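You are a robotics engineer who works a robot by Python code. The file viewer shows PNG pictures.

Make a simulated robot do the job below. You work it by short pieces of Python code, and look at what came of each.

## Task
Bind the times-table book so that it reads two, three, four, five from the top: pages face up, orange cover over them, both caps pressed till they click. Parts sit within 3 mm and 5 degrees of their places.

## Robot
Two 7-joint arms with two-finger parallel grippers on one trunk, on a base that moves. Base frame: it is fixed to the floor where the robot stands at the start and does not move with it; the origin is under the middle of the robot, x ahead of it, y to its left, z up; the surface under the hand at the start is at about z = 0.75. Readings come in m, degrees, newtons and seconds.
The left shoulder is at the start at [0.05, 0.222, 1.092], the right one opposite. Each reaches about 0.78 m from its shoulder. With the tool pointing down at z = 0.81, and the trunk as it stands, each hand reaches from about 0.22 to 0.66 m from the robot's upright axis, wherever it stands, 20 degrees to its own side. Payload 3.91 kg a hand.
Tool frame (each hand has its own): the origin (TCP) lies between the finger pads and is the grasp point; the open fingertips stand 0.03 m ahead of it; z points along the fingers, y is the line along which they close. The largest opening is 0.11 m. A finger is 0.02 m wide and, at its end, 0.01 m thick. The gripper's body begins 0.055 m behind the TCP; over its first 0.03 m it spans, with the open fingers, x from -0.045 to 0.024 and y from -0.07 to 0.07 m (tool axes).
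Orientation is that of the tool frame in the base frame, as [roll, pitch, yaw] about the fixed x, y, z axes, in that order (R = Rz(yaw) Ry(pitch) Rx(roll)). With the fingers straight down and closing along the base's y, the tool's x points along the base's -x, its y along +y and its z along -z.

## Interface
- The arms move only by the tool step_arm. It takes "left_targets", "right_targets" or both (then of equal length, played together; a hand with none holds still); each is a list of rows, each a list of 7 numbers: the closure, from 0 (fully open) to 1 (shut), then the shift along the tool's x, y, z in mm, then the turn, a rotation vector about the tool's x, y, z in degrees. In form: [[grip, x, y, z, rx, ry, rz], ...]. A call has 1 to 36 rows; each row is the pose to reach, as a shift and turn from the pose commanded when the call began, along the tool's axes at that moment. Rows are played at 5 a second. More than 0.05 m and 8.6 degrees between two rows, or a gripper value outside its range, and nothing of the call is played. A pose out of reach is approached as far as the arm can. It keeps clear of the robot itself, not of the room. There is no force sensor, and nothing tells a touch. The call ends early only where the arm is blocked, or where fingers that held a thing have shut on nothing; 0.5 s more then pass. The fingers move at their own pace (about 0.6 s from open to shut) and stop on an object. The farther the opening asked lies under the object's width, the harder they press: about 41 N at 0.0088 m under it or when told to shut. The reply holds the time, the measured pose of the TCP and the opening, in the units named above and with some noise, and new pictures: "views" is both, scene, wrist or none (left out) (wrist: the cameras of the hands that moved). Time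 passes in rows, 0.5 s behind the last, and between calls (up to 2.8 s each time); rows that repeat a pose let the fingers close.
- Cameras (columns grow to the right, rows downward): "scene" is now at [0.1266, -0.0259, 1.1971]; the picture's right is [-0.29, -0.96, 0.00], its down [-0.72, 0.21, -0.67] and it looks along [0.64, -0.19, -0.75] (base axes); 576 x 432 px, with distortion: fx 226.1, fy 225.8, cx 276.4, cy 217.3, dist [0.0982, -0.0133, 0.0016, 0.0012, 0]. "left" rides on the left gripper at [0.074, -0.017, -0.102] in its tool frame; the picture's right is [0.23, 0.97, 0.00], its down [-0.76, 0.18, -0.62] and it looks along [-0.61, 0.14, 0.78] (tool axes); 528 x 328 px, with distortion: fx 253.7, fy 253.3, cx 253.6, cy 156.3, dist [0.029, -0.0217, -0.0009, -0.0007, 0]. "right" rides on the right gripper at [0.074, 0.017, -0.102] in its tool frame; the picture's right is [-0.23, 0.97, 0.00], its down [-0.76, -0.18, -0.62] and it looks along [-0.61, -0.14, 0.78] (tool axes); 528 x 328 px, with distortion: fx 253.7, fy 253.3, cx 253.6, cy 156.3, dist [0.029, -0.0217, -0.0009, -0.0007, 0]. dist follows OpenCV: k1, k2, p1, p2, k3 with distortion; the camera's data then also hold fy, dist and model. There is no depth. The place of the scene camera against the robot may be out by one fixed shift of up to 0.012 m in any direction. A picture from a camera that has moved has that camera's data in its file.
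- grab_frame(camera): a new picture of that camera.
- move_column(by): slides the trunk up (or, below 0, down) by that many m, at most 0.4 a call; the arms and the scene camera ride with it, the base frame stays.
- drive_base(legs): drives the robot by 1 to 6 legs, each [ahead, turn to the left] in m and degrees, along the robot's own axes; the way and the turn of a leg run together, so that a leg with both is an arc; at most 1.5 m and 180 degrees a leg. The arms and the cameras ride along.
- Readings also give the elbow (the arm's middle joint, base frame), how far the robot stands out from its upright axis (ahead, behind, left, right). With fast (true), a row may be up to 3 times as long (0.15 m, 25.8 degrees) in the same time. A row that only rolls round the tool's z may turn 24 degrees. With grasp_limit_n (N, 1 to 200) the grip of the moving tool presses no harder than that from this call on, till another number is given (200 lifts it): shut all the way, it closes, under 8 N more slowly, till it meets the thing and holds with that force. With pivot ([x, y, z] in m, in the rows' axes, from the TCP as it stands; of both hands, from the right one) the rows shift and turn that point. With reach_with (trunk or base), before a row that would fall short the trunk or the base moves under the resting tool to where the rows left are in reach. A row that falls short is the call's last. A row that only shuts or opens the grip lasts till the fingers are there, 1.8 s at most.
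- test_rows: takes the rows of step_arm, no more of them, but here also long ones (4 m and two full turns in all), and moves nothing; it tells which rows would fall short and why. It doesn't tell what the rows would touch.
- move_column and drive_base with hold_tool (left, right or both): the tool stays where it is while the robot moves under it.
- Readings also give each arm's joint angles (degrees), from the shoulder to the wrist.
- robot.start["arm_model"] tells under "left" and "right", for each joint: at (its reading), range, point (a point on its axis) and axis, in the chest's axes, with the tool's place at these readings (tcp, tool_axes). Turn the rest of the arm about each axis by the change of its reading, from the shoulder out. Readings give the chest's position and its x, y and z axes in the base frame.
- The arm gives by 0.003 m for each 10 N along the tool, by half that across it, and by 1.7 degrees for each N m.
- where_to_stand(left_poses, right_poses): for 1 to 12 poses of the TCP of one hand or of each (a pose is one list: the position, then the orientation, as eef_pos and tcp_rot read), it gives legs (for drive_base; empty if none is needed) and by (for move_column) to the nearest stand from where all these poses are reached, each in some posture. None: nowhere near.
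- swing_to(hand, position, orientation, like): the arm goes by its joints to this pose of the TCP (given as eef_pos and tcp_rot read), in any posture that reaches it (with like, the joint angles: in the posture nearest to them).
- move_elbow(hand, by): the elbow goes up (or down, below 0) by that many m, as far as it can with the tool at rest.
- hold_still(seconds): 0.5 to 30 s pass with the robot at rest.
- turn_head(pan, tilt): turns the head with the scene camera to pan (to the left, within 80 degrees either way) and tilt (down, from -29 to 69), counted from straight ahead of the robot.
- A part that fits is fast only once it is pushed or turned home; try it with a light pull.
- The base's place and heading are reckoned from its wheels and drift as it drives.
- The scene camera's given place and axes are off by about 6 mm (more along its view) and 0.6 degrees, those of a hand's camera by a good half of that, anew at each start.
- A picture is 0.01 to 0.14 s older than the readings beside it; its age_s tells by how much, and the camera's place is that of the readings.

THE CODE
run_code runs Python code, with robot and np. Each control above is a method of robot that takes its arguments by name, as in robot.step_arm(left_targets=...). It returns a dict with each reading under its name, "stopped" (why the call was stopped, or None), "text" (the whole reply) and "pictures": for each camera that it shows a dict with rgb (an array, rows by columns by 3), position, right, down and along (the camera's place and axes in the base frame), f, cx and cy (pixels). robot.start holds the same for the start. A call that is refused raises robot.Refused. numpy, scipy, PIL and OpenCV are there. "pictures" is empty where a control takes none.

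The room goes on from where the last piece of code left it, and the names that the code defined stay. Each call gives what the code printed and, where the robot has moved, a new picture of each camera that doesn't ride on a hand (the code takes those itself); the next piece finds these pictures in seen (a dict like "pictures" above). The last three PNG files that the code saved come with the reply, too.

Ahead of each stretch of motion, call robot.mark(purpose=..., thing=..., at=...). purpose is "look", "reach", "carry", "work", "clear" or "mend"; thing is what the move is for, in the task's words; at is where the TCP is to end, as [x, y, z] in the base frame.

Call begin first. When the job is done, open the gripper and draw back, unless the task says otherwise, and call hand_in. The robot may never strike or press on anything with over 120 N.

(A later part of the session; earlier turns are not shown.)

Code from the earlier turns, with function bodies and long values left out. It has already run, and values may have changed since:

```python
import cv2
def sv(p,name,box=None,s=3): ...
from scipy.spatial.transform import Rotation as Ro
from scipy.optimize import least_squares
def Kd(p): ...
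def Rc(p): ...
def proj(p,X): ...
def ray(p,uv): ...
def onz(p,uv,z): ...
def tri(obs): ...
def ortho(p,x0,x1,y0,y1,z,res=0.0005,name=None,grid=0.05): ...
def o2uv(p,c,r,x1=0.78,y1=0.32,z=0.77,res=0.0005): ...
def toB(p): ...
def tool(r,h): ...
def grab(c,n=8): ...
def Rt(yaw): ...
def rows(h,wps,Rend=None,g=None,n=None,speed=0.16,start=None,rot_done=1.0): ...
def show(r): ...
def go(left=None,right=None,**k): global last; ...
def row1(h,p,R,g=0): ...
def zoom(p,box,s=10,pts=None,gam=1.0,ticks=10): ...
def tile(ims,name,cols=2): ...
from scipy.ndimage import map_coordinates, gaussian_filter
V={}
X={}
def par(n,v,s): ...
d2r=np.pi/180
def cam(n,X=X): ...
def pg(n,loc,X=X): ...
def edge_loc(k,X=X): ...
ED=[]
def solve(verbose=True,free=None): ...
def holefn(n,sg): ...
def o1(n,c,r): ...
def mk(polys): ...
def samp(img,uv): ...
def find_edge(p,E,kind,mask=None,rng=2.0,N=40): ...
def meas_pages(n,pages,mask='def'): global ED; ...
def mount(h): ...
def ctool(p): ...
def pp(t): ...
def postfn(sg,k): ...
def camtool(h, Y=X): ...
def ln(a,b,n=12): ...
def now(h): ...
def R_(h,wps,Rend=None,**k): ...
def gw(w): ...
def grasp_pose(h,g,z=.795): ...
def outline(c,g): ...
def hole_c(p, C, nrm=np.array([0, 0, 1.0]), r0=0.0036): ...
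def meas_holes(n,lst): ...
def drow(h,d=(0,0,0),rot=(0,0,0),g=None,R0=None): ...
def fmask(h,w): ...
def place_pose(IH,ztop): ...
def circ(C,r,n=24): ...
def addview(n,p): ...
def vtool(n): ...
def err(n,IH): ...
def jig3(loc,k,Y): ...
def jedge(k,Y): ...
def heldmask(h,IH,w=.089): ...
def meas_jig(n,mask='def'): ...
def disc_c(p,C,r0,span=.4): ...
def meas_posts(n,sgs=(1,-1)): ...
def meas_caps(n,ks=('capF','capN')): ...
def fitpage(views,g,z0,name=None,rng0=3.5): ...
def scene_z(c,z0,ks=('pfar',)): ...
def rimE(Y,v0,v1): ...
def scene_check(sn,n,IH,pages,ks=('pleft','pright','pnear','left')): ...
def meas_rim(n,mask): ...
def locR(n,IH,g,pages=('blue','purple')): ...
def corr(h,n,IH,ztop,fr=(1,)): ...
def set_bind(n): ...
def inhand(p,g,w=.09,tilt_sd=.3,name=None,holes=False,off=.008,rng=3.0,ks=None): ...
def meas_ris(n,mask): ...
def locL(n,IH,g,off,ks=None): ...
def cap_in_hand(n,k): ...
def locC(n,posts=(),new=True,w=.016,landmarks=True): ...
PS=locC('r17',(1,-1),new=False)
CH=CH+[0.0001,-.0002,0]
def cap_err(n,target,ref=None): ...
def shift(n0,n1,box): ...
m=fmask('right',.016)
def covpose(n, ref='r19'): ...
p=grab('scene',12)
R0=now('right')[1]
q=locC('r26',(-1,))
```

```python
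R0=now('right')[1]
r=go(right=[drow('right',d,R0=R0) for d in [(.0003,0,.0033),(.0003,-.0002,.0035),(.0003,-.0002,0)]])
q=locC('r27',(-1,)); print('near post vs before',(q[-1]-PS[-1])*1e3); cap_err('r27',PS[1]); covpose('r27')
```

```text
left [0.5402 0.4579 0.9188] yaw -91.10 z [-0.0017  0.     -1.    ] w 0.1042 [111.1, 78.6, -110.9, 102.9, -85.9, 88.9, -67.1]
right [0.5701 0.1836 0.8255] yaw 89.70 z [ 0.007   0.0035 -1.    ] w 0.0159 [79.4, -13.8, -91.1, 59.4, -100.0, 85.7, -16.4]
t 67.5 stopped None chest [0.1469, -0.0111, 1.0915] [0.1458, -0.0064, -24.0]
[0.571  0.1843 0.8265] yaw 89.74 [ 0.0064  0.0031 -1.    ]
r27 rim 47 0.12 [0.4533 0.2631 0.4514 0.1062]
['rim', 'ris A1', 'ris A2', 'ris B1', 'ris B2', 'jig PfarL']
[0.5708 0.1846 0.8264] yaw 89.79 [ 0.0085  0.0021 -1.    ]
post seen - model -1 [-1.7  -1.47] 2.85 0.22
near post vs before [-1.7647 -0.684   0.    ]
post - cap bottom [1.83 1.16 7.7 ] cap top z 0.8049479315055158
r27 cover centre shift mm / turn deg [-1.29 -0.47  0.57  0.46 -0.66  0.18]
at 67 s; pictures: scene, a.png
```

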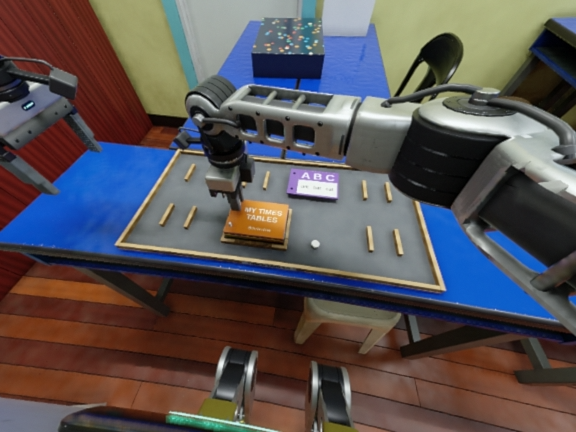

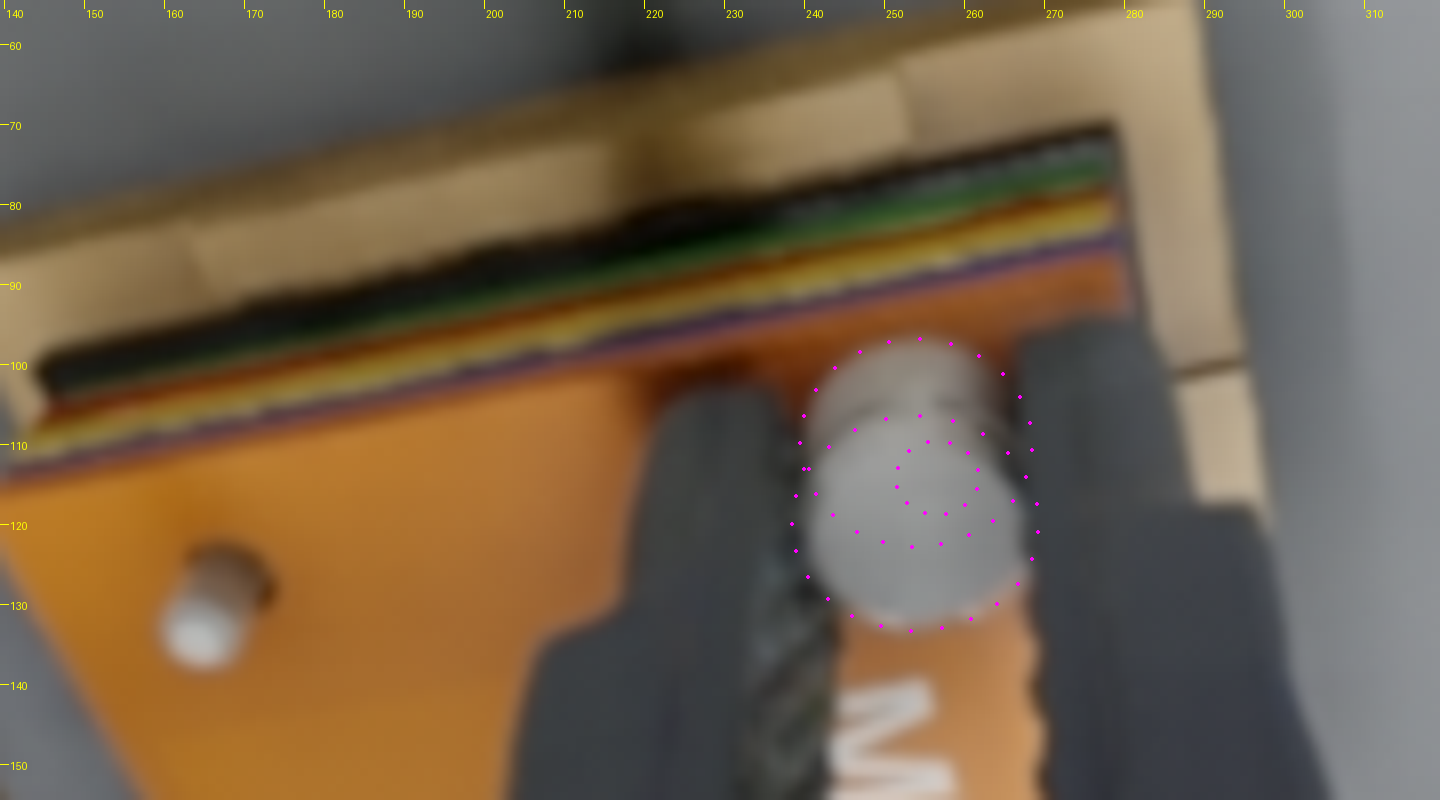

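```python
robot.mark(purpose="clear",thing="first cap",at=toB([.571,.1846,.8264]))
r=go(right=[drow('right',g=gw(.036))])
q=locC('r28',(-1,),w=.036); print('near post vs before',(q[-1]-PS[-1])*1e3); PN=q[-1]
zoom(V['r28'],(120,45,320,165),7,gam=.8).save('b.png')
p0,_=now('right'); pr=np.r_[X['capN'][:2],.7888]; d=pr-p0
robot.mark(purpose="reach",thing="second cap",at=toB(pr))
r=go(right=R_('right',[p0+[0,-.002,.016],np.r_[(p0+.2*d)[:2],.85],np.r_[(p0+.7*d)[:2],.843],pr+[0,.002,.02],pr],Rt(89.2),n=11))
addview('r29',grab('right')); m=fmask('right',.036)
meas_caps('r29',['capN']); meas_rim('r29',m); solve(False,['v_r29'])
for it in range(3): meas_pages('r29',['purple'],m); meas_jig('r29',m); ED[:]=[e for e in ED if not(e[0]=='r29' and e[4] in('jig PnearR','jig Wnear'))]; solve(False,['v_r29','capN'])
print([e[4] for e in ED if e[0]=='r29']); t,R=vtool('r29'); pp((t,R)); print(X['capN'],'cap in tool',R.T@(X['capN']-t))
c=cam('r29'); zoom(c,(0,0,528,230),3,proj(c,circ(X['capN'],.009))).save('a.png')
```

```text
left [0.5401 0.4579 0.9189] yaw -91.10 z [-0.0017  0.     -1.    ] w 0.1042 [111.1, 78.6, -110.9, 102.8, -85.9, 88.9, -67.2]
right [0.568  0.183  0.8238] yaw 89.50 z [ 0.0035  0.0017 -1.    ] w 0.0359 [79.2, -13.6, -91.2, 59.8, -99.9, 85.7, -16.1]
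t 68.0 stopped None chest [0.1466, -0.0112, 1.0914] [0.1457, -0.0065, -24.0]
[0.5689 0.1823 0.8234] yaw 89.43 [ 0.0041  0.0017 -1.    ]
r28 rim 46 0.18 [0.4544 0.2612 0.4527 0.1263]
['rim', 'ris A1', 'ris A2', 'ris B1', 'ris B2', 'jig PfarL']
[0.5691 0.183  0.8248] yaw 89.51 [ 0.0049  0.0011 -1.    ]
post seen - model -1 [-1.08 -0.98] 2.94 0.19
near post vs before [-1.1381 -0.1991  0.    ]
left [0.5402 0.4579 0.9189] yaw -91.10 z [-0.0017  0.     -1.    ] w 0.1042 [111.1, 78.6, -110.9, 102.8, -85.9, 88.9, -67.2]
right [0.5098 0.0041 0.7911] yaw 89.50 z [ 0.0035  0.0017 -1.    ] w 0.0359 [75.5, 23.5, -95.2, 105.8, -106.1, 83.2, -6.0]
t 70.6 stopped None chest [0.1466, -0.0112, 1.0915] [0.1458, -0.0064, -24.0]
r29 capN [253.4102 119.518 ] r 8.56 e 0.30
r29 rim 26 0.12 [0.4501 0.076  0.4493 0.0072]
['rim', 'purple right', 'purple pnear', 'purple pright', 'jig PrightN']
[0.5105 0.0058 0.7912] yaw 89.43 [ 0.0036  0.0002 -1.    ]
[0.5095 0.0053 0.7668] cap in tool [-0.0005 -0.0011  0.0244]
at 71 s; pictures: scene, b.png, a.png
```

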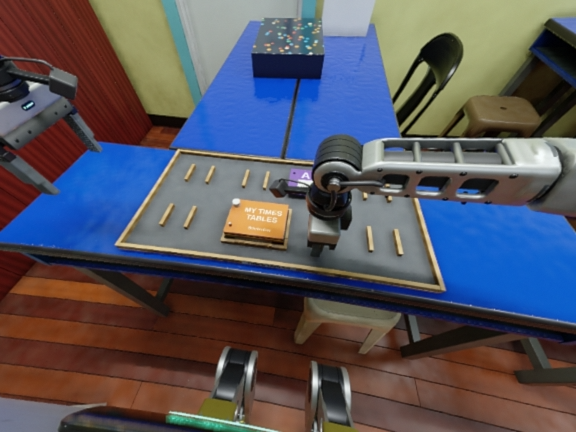

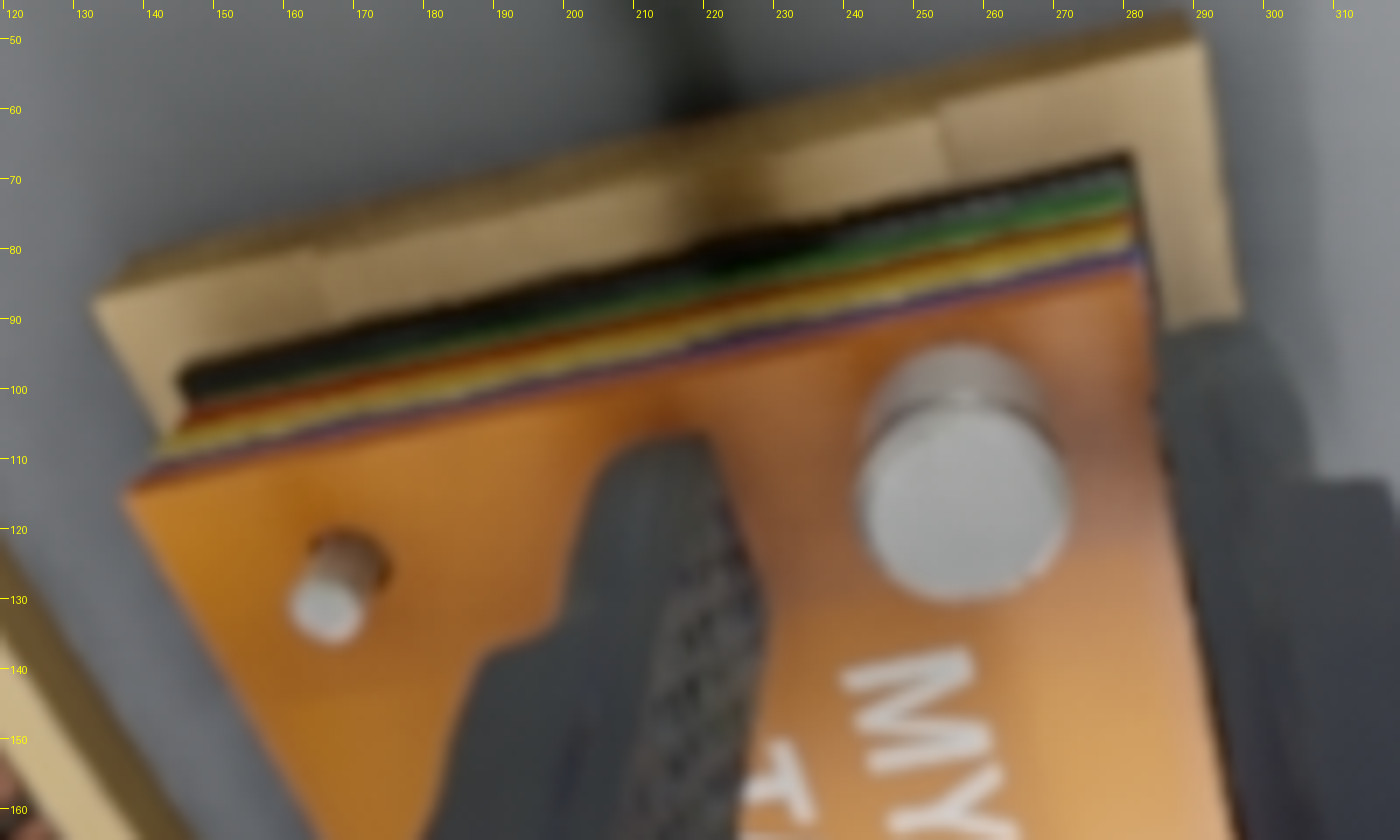

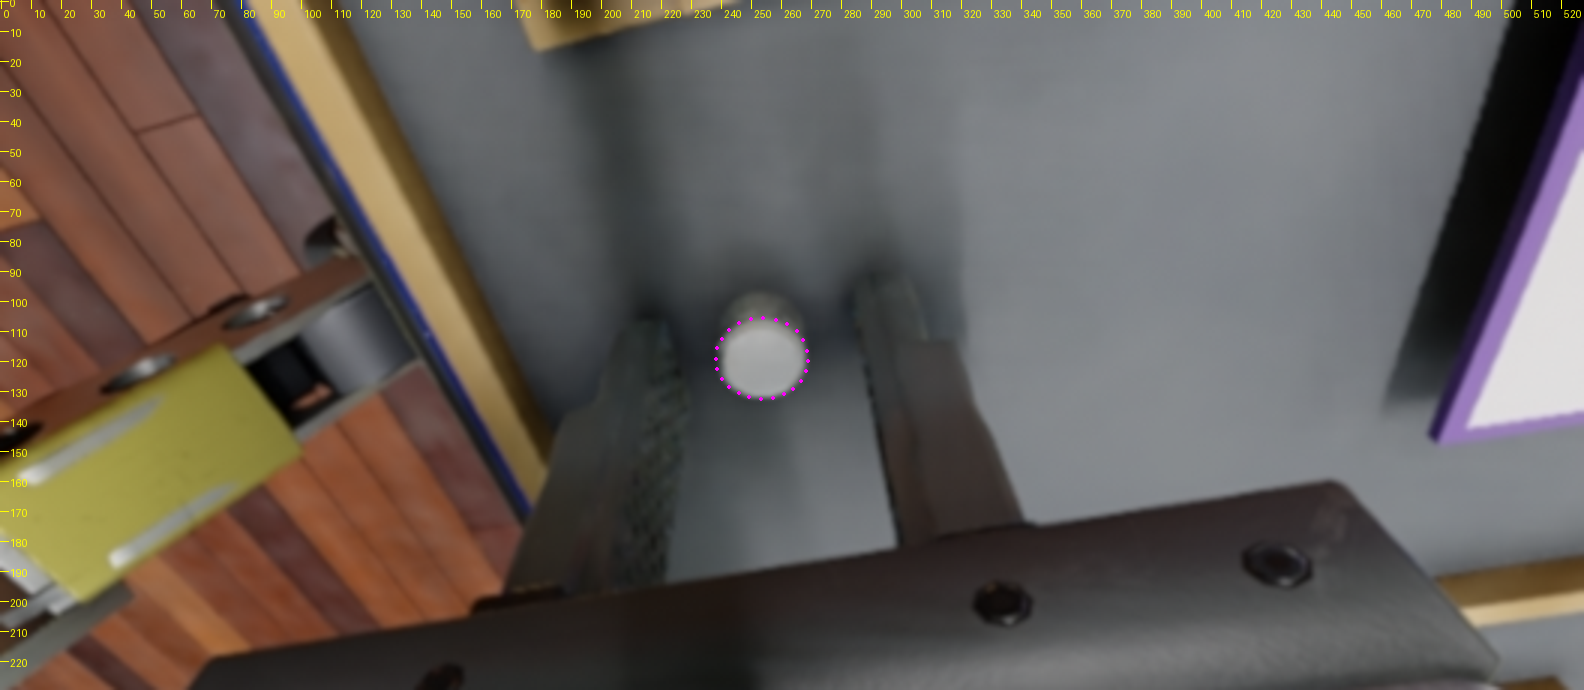

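```python
r=go(right=[drow('right',(-.0006,-.0005,-.0028),g=gw(.026)),drow('right',(-.0006,-.0005,-.0028),g=1)],grasp_limit_n=45)
assert .013<r['right_gripper_width']<.02
addview('r30',grab('right')); m=fmask('right',.017)
meas_rim('r30',m); solve(False,['v_r30'])
for it in range(3): meas_pages('r30',['purple'],m); meas_jig('r30',m); ED[:]=[e for e in ED if not(e[0]=='r30' and e[4] in('jig PnearR','jig Wnear'))]; solve(False,['v_r30'])
print([e[4] for e in ED if e[0]=='r30'])
CH1=CH.copy(); CH,CU=cap_in_hand('r30','capN')
assert abs(CH[2]-.0216)<.002
Rg=Rt(89.4); pt=PN+[0,-.015,.012+.007]-Rg@CH; p0,_=now('right'); d=pt-p0; print(pt)
robot.mark(purpose="carry",thing="second cap",at=toB(pt))
w=[p0+[0,0,.018],np.r_[(p0+.15*d)[:2],.838],np.r_[(p0+.5*d)[:2],.848],pt]
r=go(right=R_('right',w,Rg,n=10))
X['bind']=np.array([.5427,.1344,-.009])
q=locC('r31',(-1,)); print((q[-1]-PN)*1e3); PN2=q[-1]; cap_err('r31',PN2)
zoom(V['r31'],(0,0,528,230),3).save('b.png')
```

```text
left [0.5402 0.4579 0.919 ] yaw -91.10 z [-0.0017  0.     -1.    ] w 0.1042 [111.1, 78.6, -110.9, 102.8, -85.9, 88.9, -67.2]
right [0.5106 0.0056 0.7881] yaw 89.00 z [ 0.0018  0.0017 -1.    ] w 0.0158 [75.2, 23.3, -95.3, 105.6, -106.3, 83.0, -5.5]
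t 71.3 stopped None chest [0.1466, -0.0112, 1.0915] [0.1458, -0.0064, -24.0]
r30 rim 28 0.1 [ 0.4511  0.0768  0.4505 -0.003 ]
['rim', 'purple right', 'purple pnear', 'purple pright', 'jig PrightN']
[0.5103 0.0063 0.7891] yaw 88.92 [ 0.0041  0.0003 -1.    ]
cap top [255.2921 123.1276] 0.00816830457051859 0.0007280777577366982 in tool [-1.8845 -0.3853 22.3135]
[0.5155 0.1735 0.842 ]
left [0.5403 0.4578 0.9189] yaw -91.10 z [-0.0017  0.     -1.    ] w 0.1042 [111.1, 78.6, -110.9, 102.8, -85.9, 88.9, -67.2]
right [0.5132 0.171  0.841 ] yaw 89.50 z [-0.0035  0.0018 -1.    ] w 0.0158 [80.0, -8.2, -90.8, 78.0, -99.5, 88.5, -3.5]
t 73.8 stopped None chest [0.1466, -0.0113, 1.0915] [0.1458, -0.0064, -24.0]
[0.514  0.1724 0.8417] yaw 89.38 [-0.0051  0.0028 -1.    ]
r31 rim 26 0.07 [0.4521 0.2374 0.4511 0.1685]
['rim', 'ris A1', 'ris A2', 'ris A3', 'jig Wfar', 'jig PfarL']
[0.5142 0.1721 0.8414] yaw 89.41 [-0.0031  0.0021 -1.    ]
post seen - model -1 [-0.15  0.31] 2.84 0.14
[-0.096   0.3116  0.    ]
post - cap bottom [ 1.34 16.63 -6.41] cap top z 0.8190561478665558
at 74 s; pictures: scene, a.png, b.png
```

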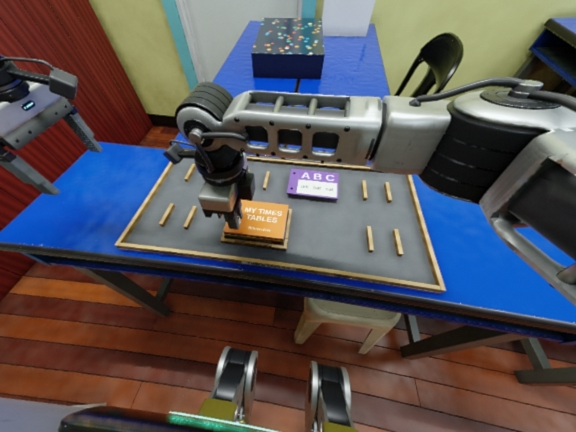

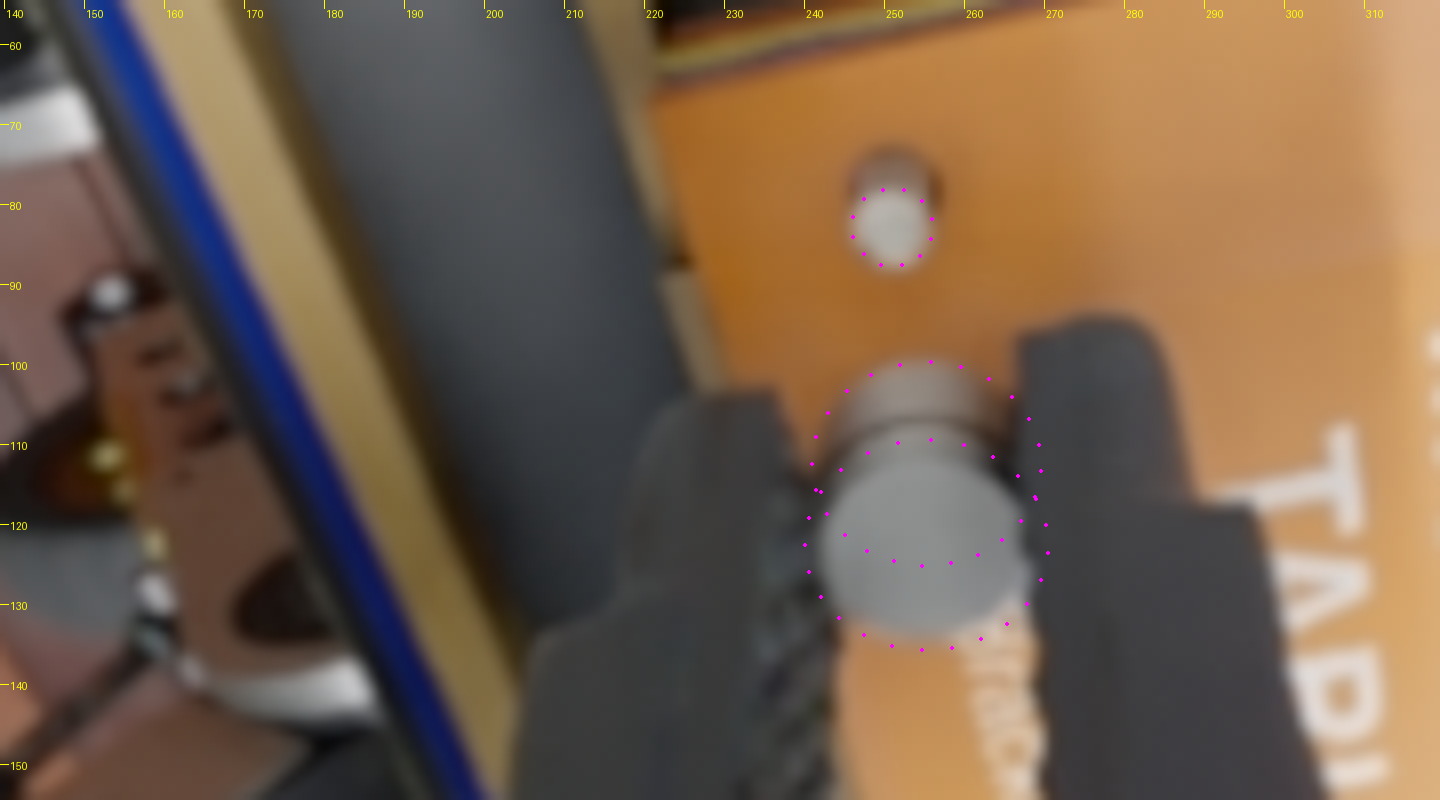

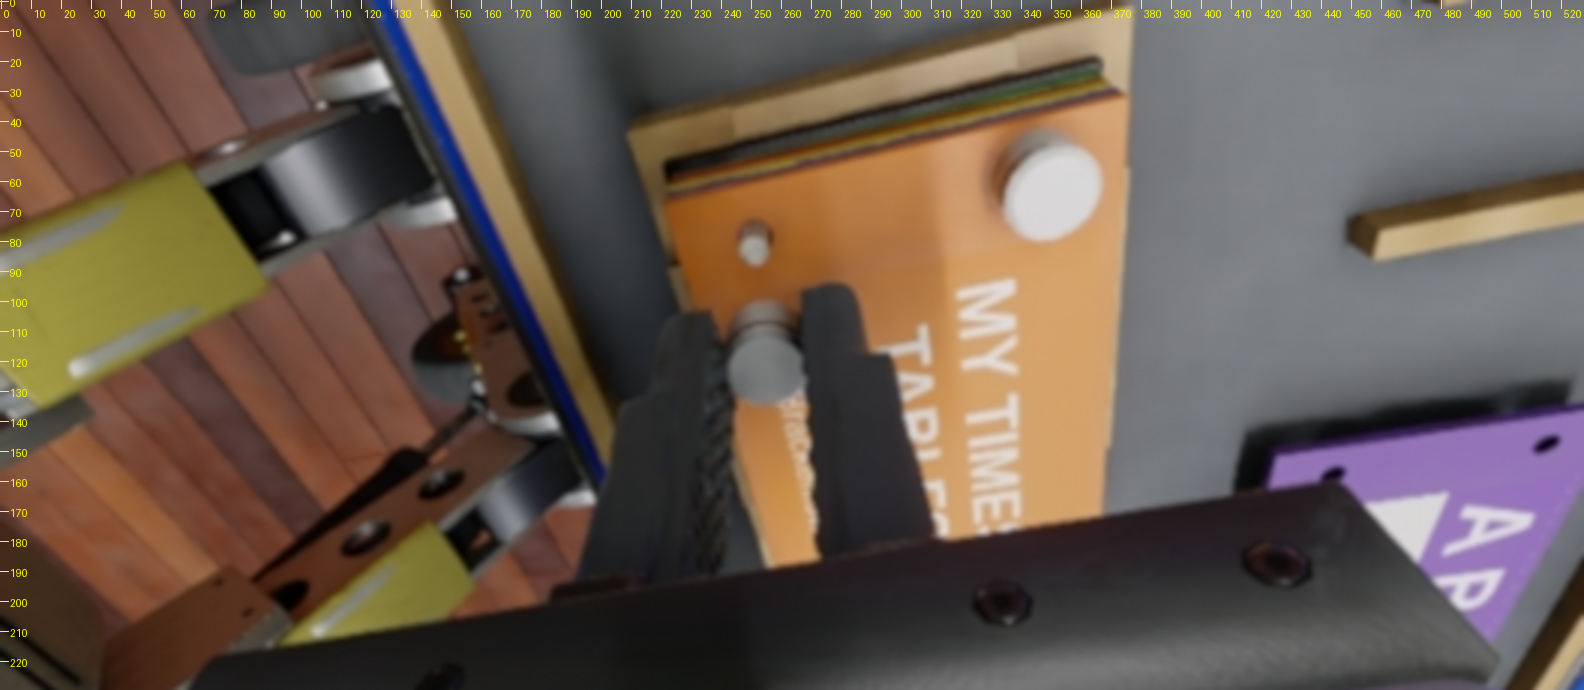

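```python
CH=np.array([-.0013,-.0006,.0223])
def cap1(n):
    c=cam(n); uv,rr,e=disc_c(c,[.5712,.186,.8045],.009); C=onz(c,uv,.8045)[0]; print('cap1',C*1e3,round(rr*1e3,2),round(e*1e3,2)); return C
C31=cap1('r31'); e=cap_err('r31',PN2)
robot.mark(purpose="carry",thing="second cap",at=toB([.5158,.1882,.827]))
d=e+[-.0004,0,.0013]; R0=now('right')[1]
r=go(right=[drow('right',d*[a,a,b],R0=R0) for a,b in [(.55,.2),(.95,.55),(1,1)]])
locC('r32'); print('cap1 vs before',(cap1('r32')-C31)*1e3); cap_err('r32',PN2)
```

```text
cap1 [571.0642 185.9292 804.5   ] 8.62 0.09
post - cap bottom [ 1.55 16.04 -6.42] cap top z 0.8190715167842685
left [0.5402 0.4579 0.9189] yaw -91.10 z [-0.0017  0.     -1.    ] w 0.1042 [111.1, 78.6, -110.9, 102.8, -85.9, 88.9, -67.2]
right [0.5144 0.1887 0.8345] yaw 89.50 z [-0.0035  0.0018 -1.    ] w 0.0158 [79.5, -11.7, -91.2, 73.4, -99.8, 87.8, -4.6]
t 74.8 stopped None chest [0.1467, -0.0113, 1.0915] [0.1458, -0.0064, -24.0]
[0.5146 0.1897 0.835 ] yaw 89.47 [-0.0042  0.0032 -1.    ]
r32 rim 27 0.1 [0.4528 0.2547 0.4521 0.1831]
['rim', 'ris A1', 'ris A2', 'ris B1', 'jig Wfar', 'jig PfarL']
[0.515  0.1886 0.8359] yaw 89.44 [-0.0033  0.002  -1.    ]
cap1 [571.0259 185.8157 804.5   ] 8.63 0.13
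cap1 vs before [-0.0383 -0.1135  0.    ]
post - cap bottom [ 0.72 -0.46 -0.96] cap top z 0.813610520684317
at 75 s; pictures: scene, a.png
```

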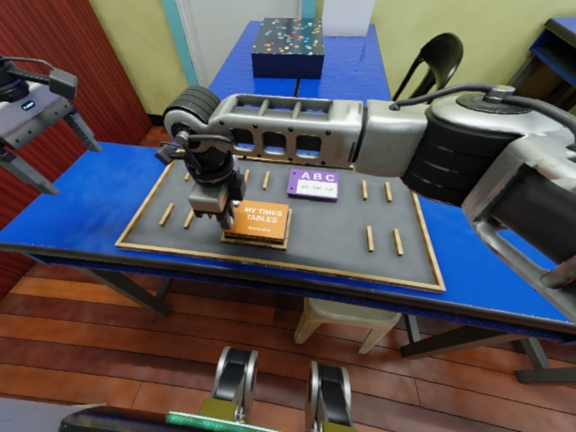

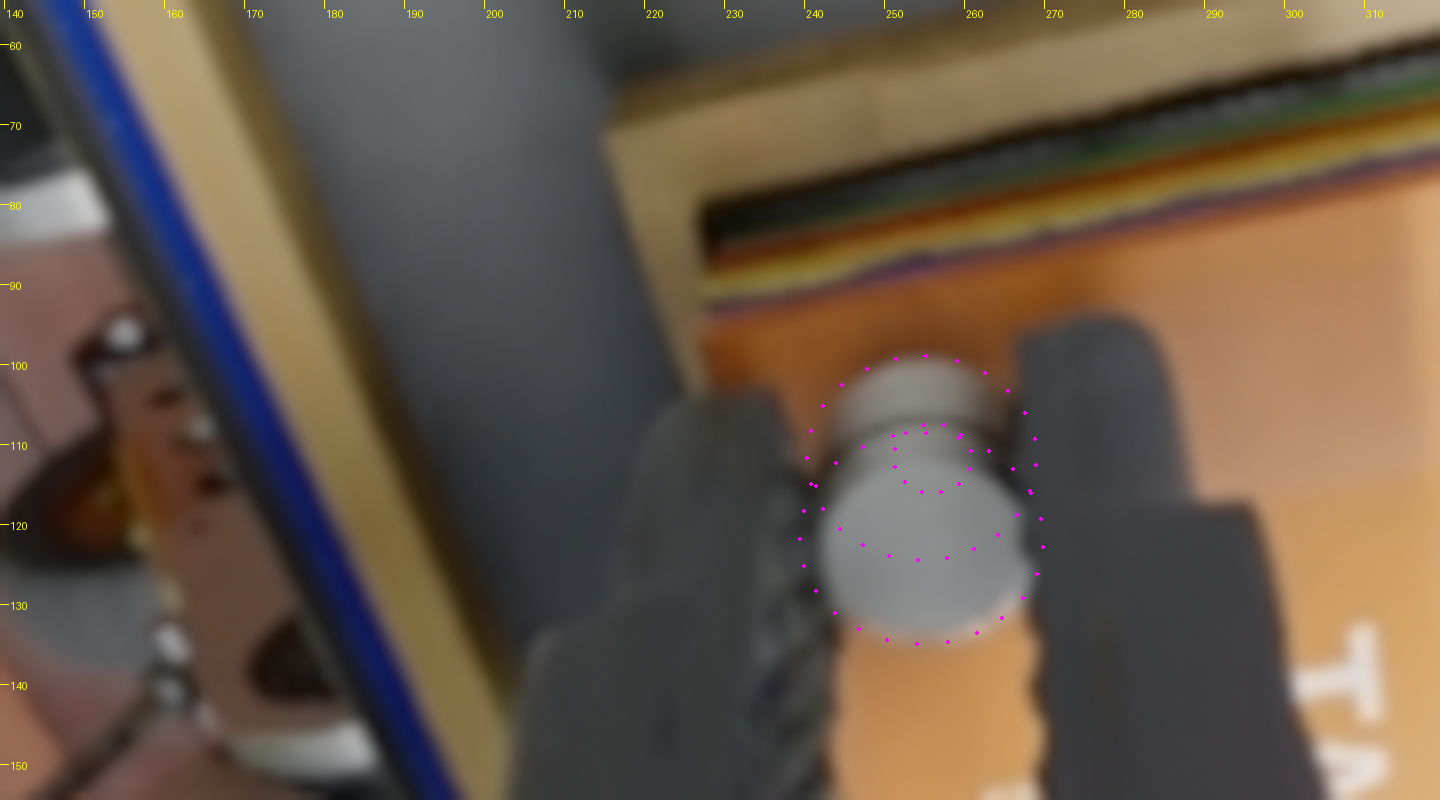

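```python
R0=now('right')[1]
r=go(right=[drow('right',(.0007,-.0003,-z),R0=R0) for z in(.0003,.0022,.0052)])
locC('r33'); print('cap1 vs before',(cap1('r33')-C31)*1e3); cap_err('r33',PN2)
```

```text
left [0.54   0.4577 0.9193] yaw -91.10 z [-0.0017  0.     -1.    ] w 0.1042 [111.1, 78.6, -111.0, 102.8, -85.9, 88.9, -67.2]
right [0.516  0.1884 0.8347] yaw 89.40 z [-0.0017  0.0018 -1.    ] w 0.0158 [79.4, -11.8, -91.3, 72.8, -99.9, 87.6, -5.0]
t 75.6 stopped None chest [0.1462, -0.0113, 1.0916] [0.1458, -0.0064, -24.0]
[0.5172 0.1886 0.8335] yaw 89.38 [-0.003   0.0015 -1.    ]
r33 rim 25 0.07 [0.4538 0.2537 0.4529 0.1849]
['rim', 'ris A1', 'ris A2', 'ris B1', 'ris B2', 'jig Wfar', 'jig PfarL']
[0.5168 0.1889 0.8345] yaw 89.39 [-0.0025  0.0008 -1.    ]
cap1 [571.0147 185.9516 804.5   ] 8.61 0.12
cap1 vs before [-0.0496  0.0224  0.    ]
post - cap bottom [-1.03 -0.69  0.43] cap top z 0.8122170996371274
at 76 s; pictures: scene, a.png
```

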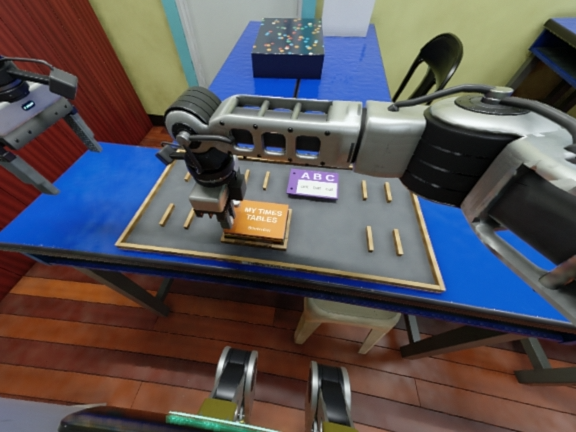

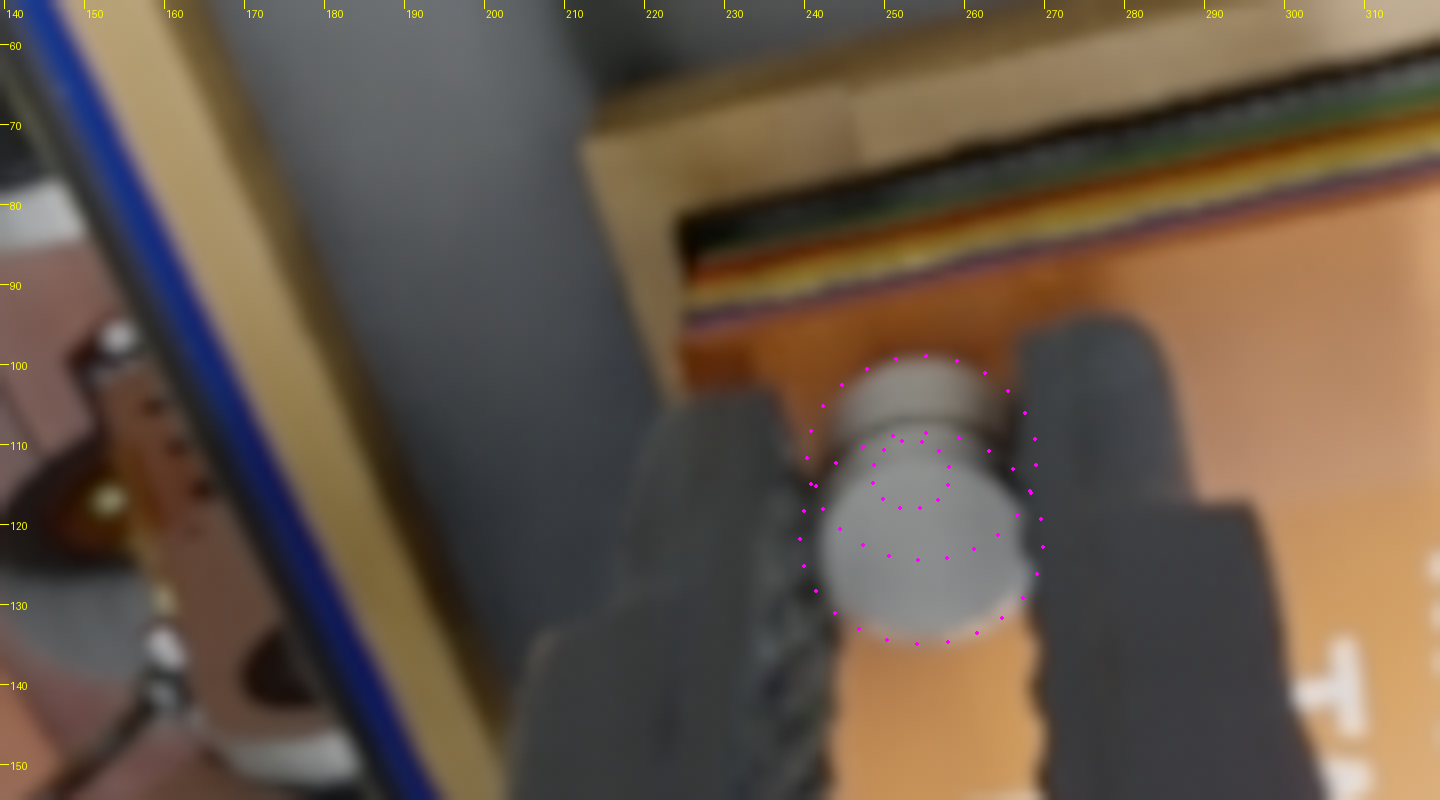

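```python
robot.mark(purpose="mend",thing="second cap: centre it on its post",at=toB([.5156,.1879,.8352]))
R0=now('right')[1]
r=go(right=[drow('right',d,R0=R0) for d in[(-.0004,-.0004,.0045),(-.0009,-.0009,.005)]])
locC('r34'); print('cap1 vs before',(cap1('r34')-C31)*1e3); cap_err('r34',PN2)
```

```text
left [0.5401 0.4579 0.9188] yaw -91.10 z [-0.0017  0.     -1.    ] w 0.1042 [111.1, 78.6, -110.9, 102.8, -85.9, 88.9, -67.2]
right [0.5165 0.1877 0.8347] yaw 89.50 z [-0.0035  0.0018 -1.    ] w 0.0158 [79.5, -11.5, -91.3, 73.4, -99.8, 87.8, -4.7]
t 76.2 stopped None chest [0.1466, -0.0112, 1.0913] [0.1458, -0.0064, -24.0]
[0.5159 0.1879 0.8353] yaw 89.54 [-0.0045  0.0031 -1.    ]
r34 rim 27 0.09 [0.4526 0.2529 0.4518 0.1813]
['rim', 'ris A1', 'ris A2', 'ris B1', 'jig Wfar', 'jig PfarL']
[0.5159 0.1873 0.8353] yaw 89.49 [-0.0036  0.0022 -1.    ]
cap1 [571.0558 185.718  804.5   ] 8.6 0.18
cap1 vs before [-0.0084 -0.2112  0.    ]
post - cap bottom [-0.16  0.88 -0.36] cap top z 0.8130117629640125
at 76 s; pictures: scene, a.png
```

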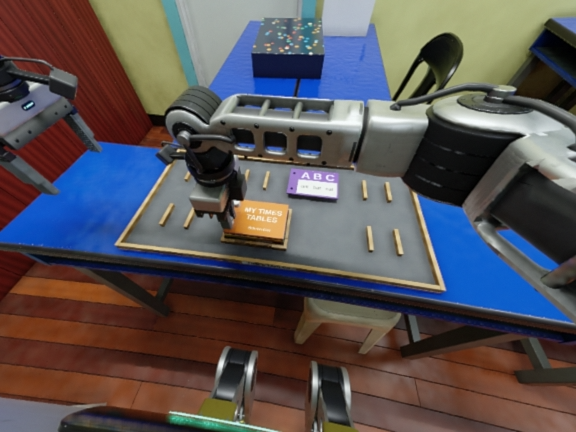

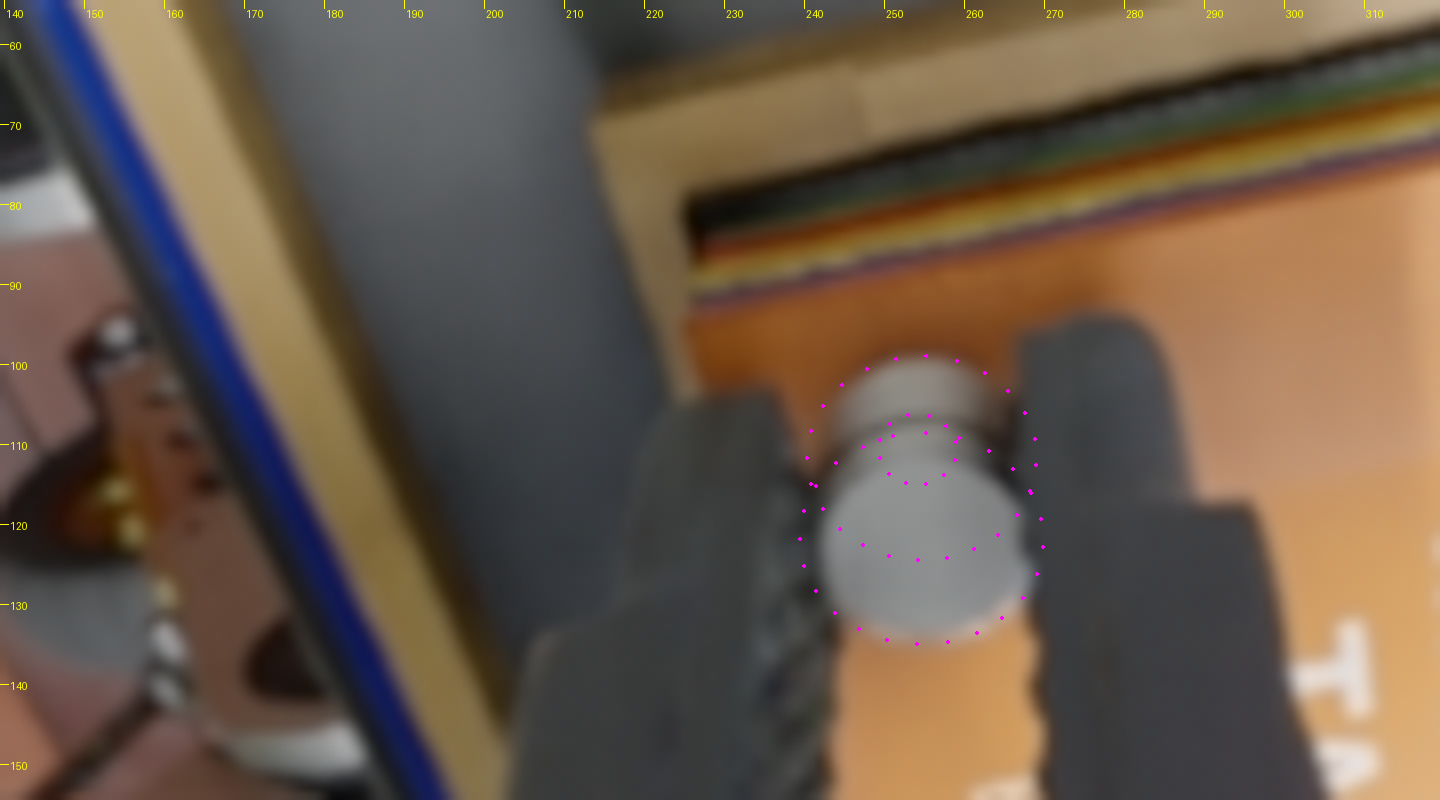

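```python
robot.mark(purpose="carry",thing="second cap",at=toB([.5156,.1879,.8305]))
R0=now('right')[1]
r=go(right=[drow('right',(-.0003,.0001,-z),R0=R0) for z in(.0018,.0048)])
locC('r35'); print('cap1 vs before',(cap1('r35')-C31)*1e3); cap_err('r35',PN2)
```

```text
left [0.5402 0.4579 0.919 ] yaw -91.10 z [-0.0017  0.     -1.    ] w 0.1042 [111.1, 78.6, -110.9, 102.8, -85.9, 88.9, -67.2]
right [0.515  0.1872 0.8309] yaw 89.50 z [-0.0035  0.0018 -1.    ] w 0.0158 [79.1, -11.5, -91.6, 73.2, -100.1, 87.4, -4.8]
t 76.9 stopped None chest [0.1467, -0.0112, 1.0915] [0.1458, -0.0064, -24.0]
[0.516  0.1884 0.8293] yaw 89.41 [-0.0051  0.0015 -1.    ]
r35 rim 25 0.08 [0.454  0.2535 0.4531 0.1874]
['rim', 'ris A1', 'ris A2', 'ris B1', 'jig Wfar']
[0.5159 0.1876 0.8311] yaw 89.42 [-0.0051  0.0005 -1.    ]
cap1 [571.1368 185.8504 804.5   ] 8.59 0.15
cap1 vs before [ 0.0725 -0.0788  0.    ]
post - cap bottom [-0.03  0.61  3.86] cap top z 0.8087877374735695
at 77 s; pictures: scene, a.png
```

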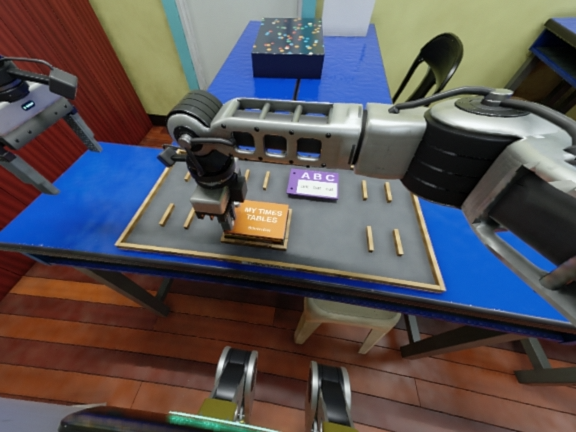

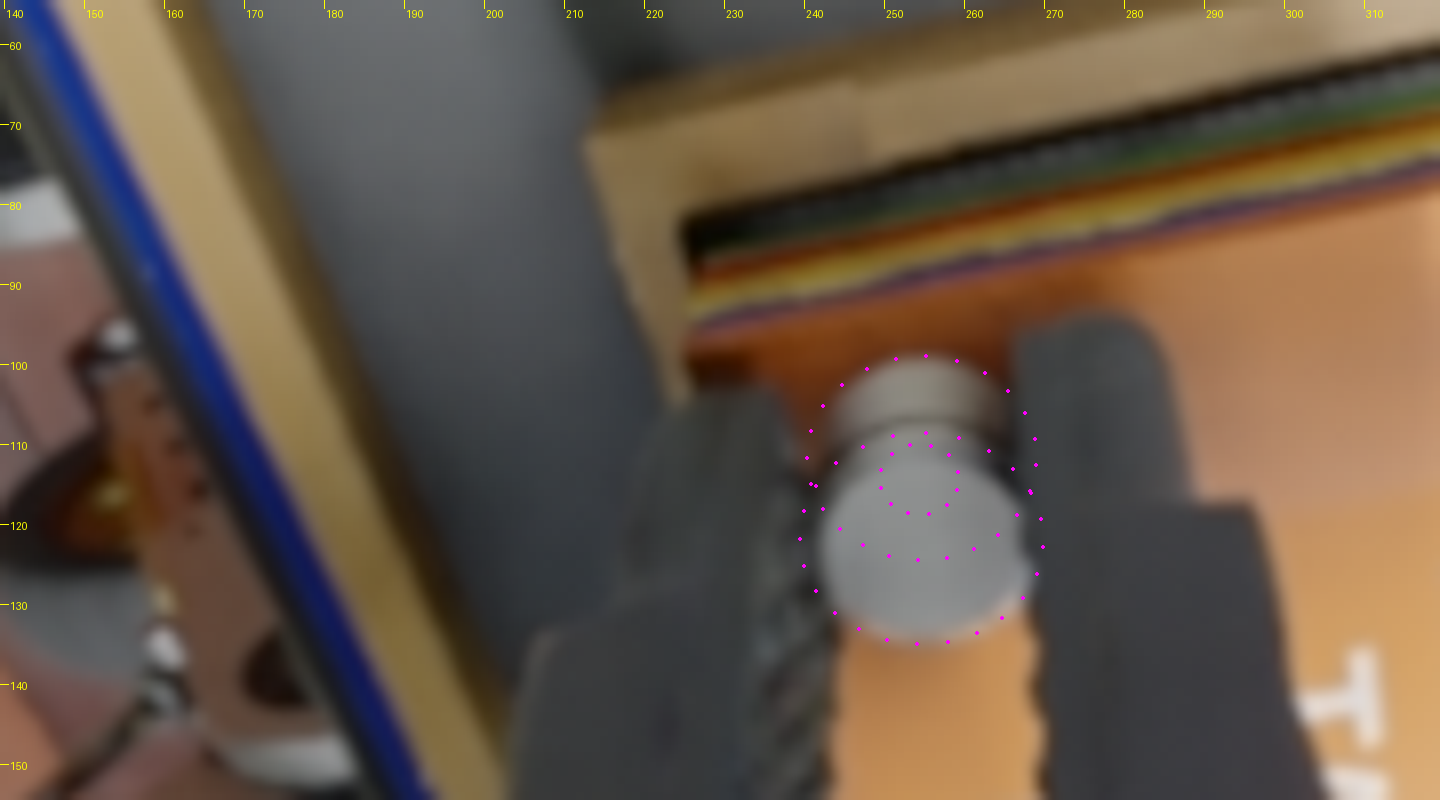

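```python
robot.mark(purpose="work",thing="second cap: press till it clicks",at=toB([.5158,.1879,.8265]))
R0=now('right')[1]
r=go(right=[drow('right',(0,.0002,-z),R0=R0) for z in(.0025,.0055,.009,.0124)])
locC('r36'); print('cap1 vs before',(cap1('r36')-C31)*1e3); e=cap_err('r36',PN2)
if e[2]>.008:
    robot.mark(purpose="work",thing="second cap: light pull to check that it holds",at=toB([.5158,.1879,.8285]))
    r=go(right=[drow('right',(0,0,z),R0=R0) for z in(.005,.0085,.0106)])
    locC('r37'); print('cap1 vs before',(cap1('r37')-C31)*1e3); cap_err('r37',PN2)
    for n in('r35','r37'): print(n,'cover corner',shift('r36',n,(232,88,250,98)),'letter',shift('r36',n,(306,136,322,165)),'jig',shift('r36',n,(206,66,222,82)))
    tile([zoom(V[n],(195,50,385,150),6,gam=.7) for n in('r35','r36','r37')],'b.png',1)
```

```text
left [0.5365 0.4578 0.9193] yaw -91.10 z [-0.  0. -1.] w 0.1042 [111.0, 78.6, -111.0, 102.8, -86.0, 88.8, -67.2]
right [0.5148 0.1872 0.8269] yaw 89.50 z [ 0.      0.0017 -1.    ] w 0.0158 [78.6, -11.7, -92.1, 72.8, -100.6, 86.8, -4.9]
t 78.0 stopped None chest [0.1454, -0.0124, 1.0924] [0.1457, -0.0065, -24.0]
[0.5166 0.1872 0.8265] yaw 89.38 [ 0.0001  0.0028 -1.    ]
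r36 rim 26 0.07 [0.4544 0.2549 0.4534 0.186 ]
['rim', 'ris A1', 'ris A2', 'jig Wfar', 'jig PfarL']
[0.5155 0.1876 0.8267] yaw 89.44 [-0.0013  0.0032 -1.    ]
cap1 [571.195 185.695 804.5  ] 8.61 0.12
cap1 vs before [ 0.1308 -0.2343  0.    ]
post - cap bottom [0.19 0.56 8.27] cap top z 0.8043760441897726
left [0.5383 0.4592 0.9191] yaw -91.10 z [-0.0017  0.     -1.    ] w 0.1042 [111.1, 78.6, -110.9, 102.8, -85.9, 89.0, -67.2]
right [0.5161 0.1869 0.8293] yaw 89.50 z [-0.0052  0.0035 -1.    ] w 0.0158 [78.9, -11.5, -91.9, 73.2, -100.1, 87.1, -4.8]
t 79.1 stopped None chest [0.1462, -0.0118, 1.0926] [0.1458, -0.0064, -24.0]
[0.5155 0.1875 0.8291] yaw 89.41 [-0.0066  0.0039 -1.    ]
r37 rim 26 0.07 [0.4525 0.2524 0.4516 0.1835]
['rim', 'ris A1', 'ris A2', 'ris B1', 'jig Wfar', 'jig PfarL']
[0.5158 0.1875 0.829 ] yaw 89.43 [-0.0059  0.0034 -1.    ]
cap1 [571.8787 184.787  804.5   ] 8.68 0.08
cap1 vs before [ 0.8145 -1.1422  0.    ]
post - cap bottom [0.09 0.57 5.96] cap top z 0.8066912627135674
r35 cover corner [-5.91 -1.73] letter [-1.16 -4.04] jig [ 0.5  -3.22]
r37 cover corner [-0.22  0.07] letter [-0.09 -0.64] jig [ 0.3  -1.59]
at 79 s; pictures: scene, a.png, b.png
```

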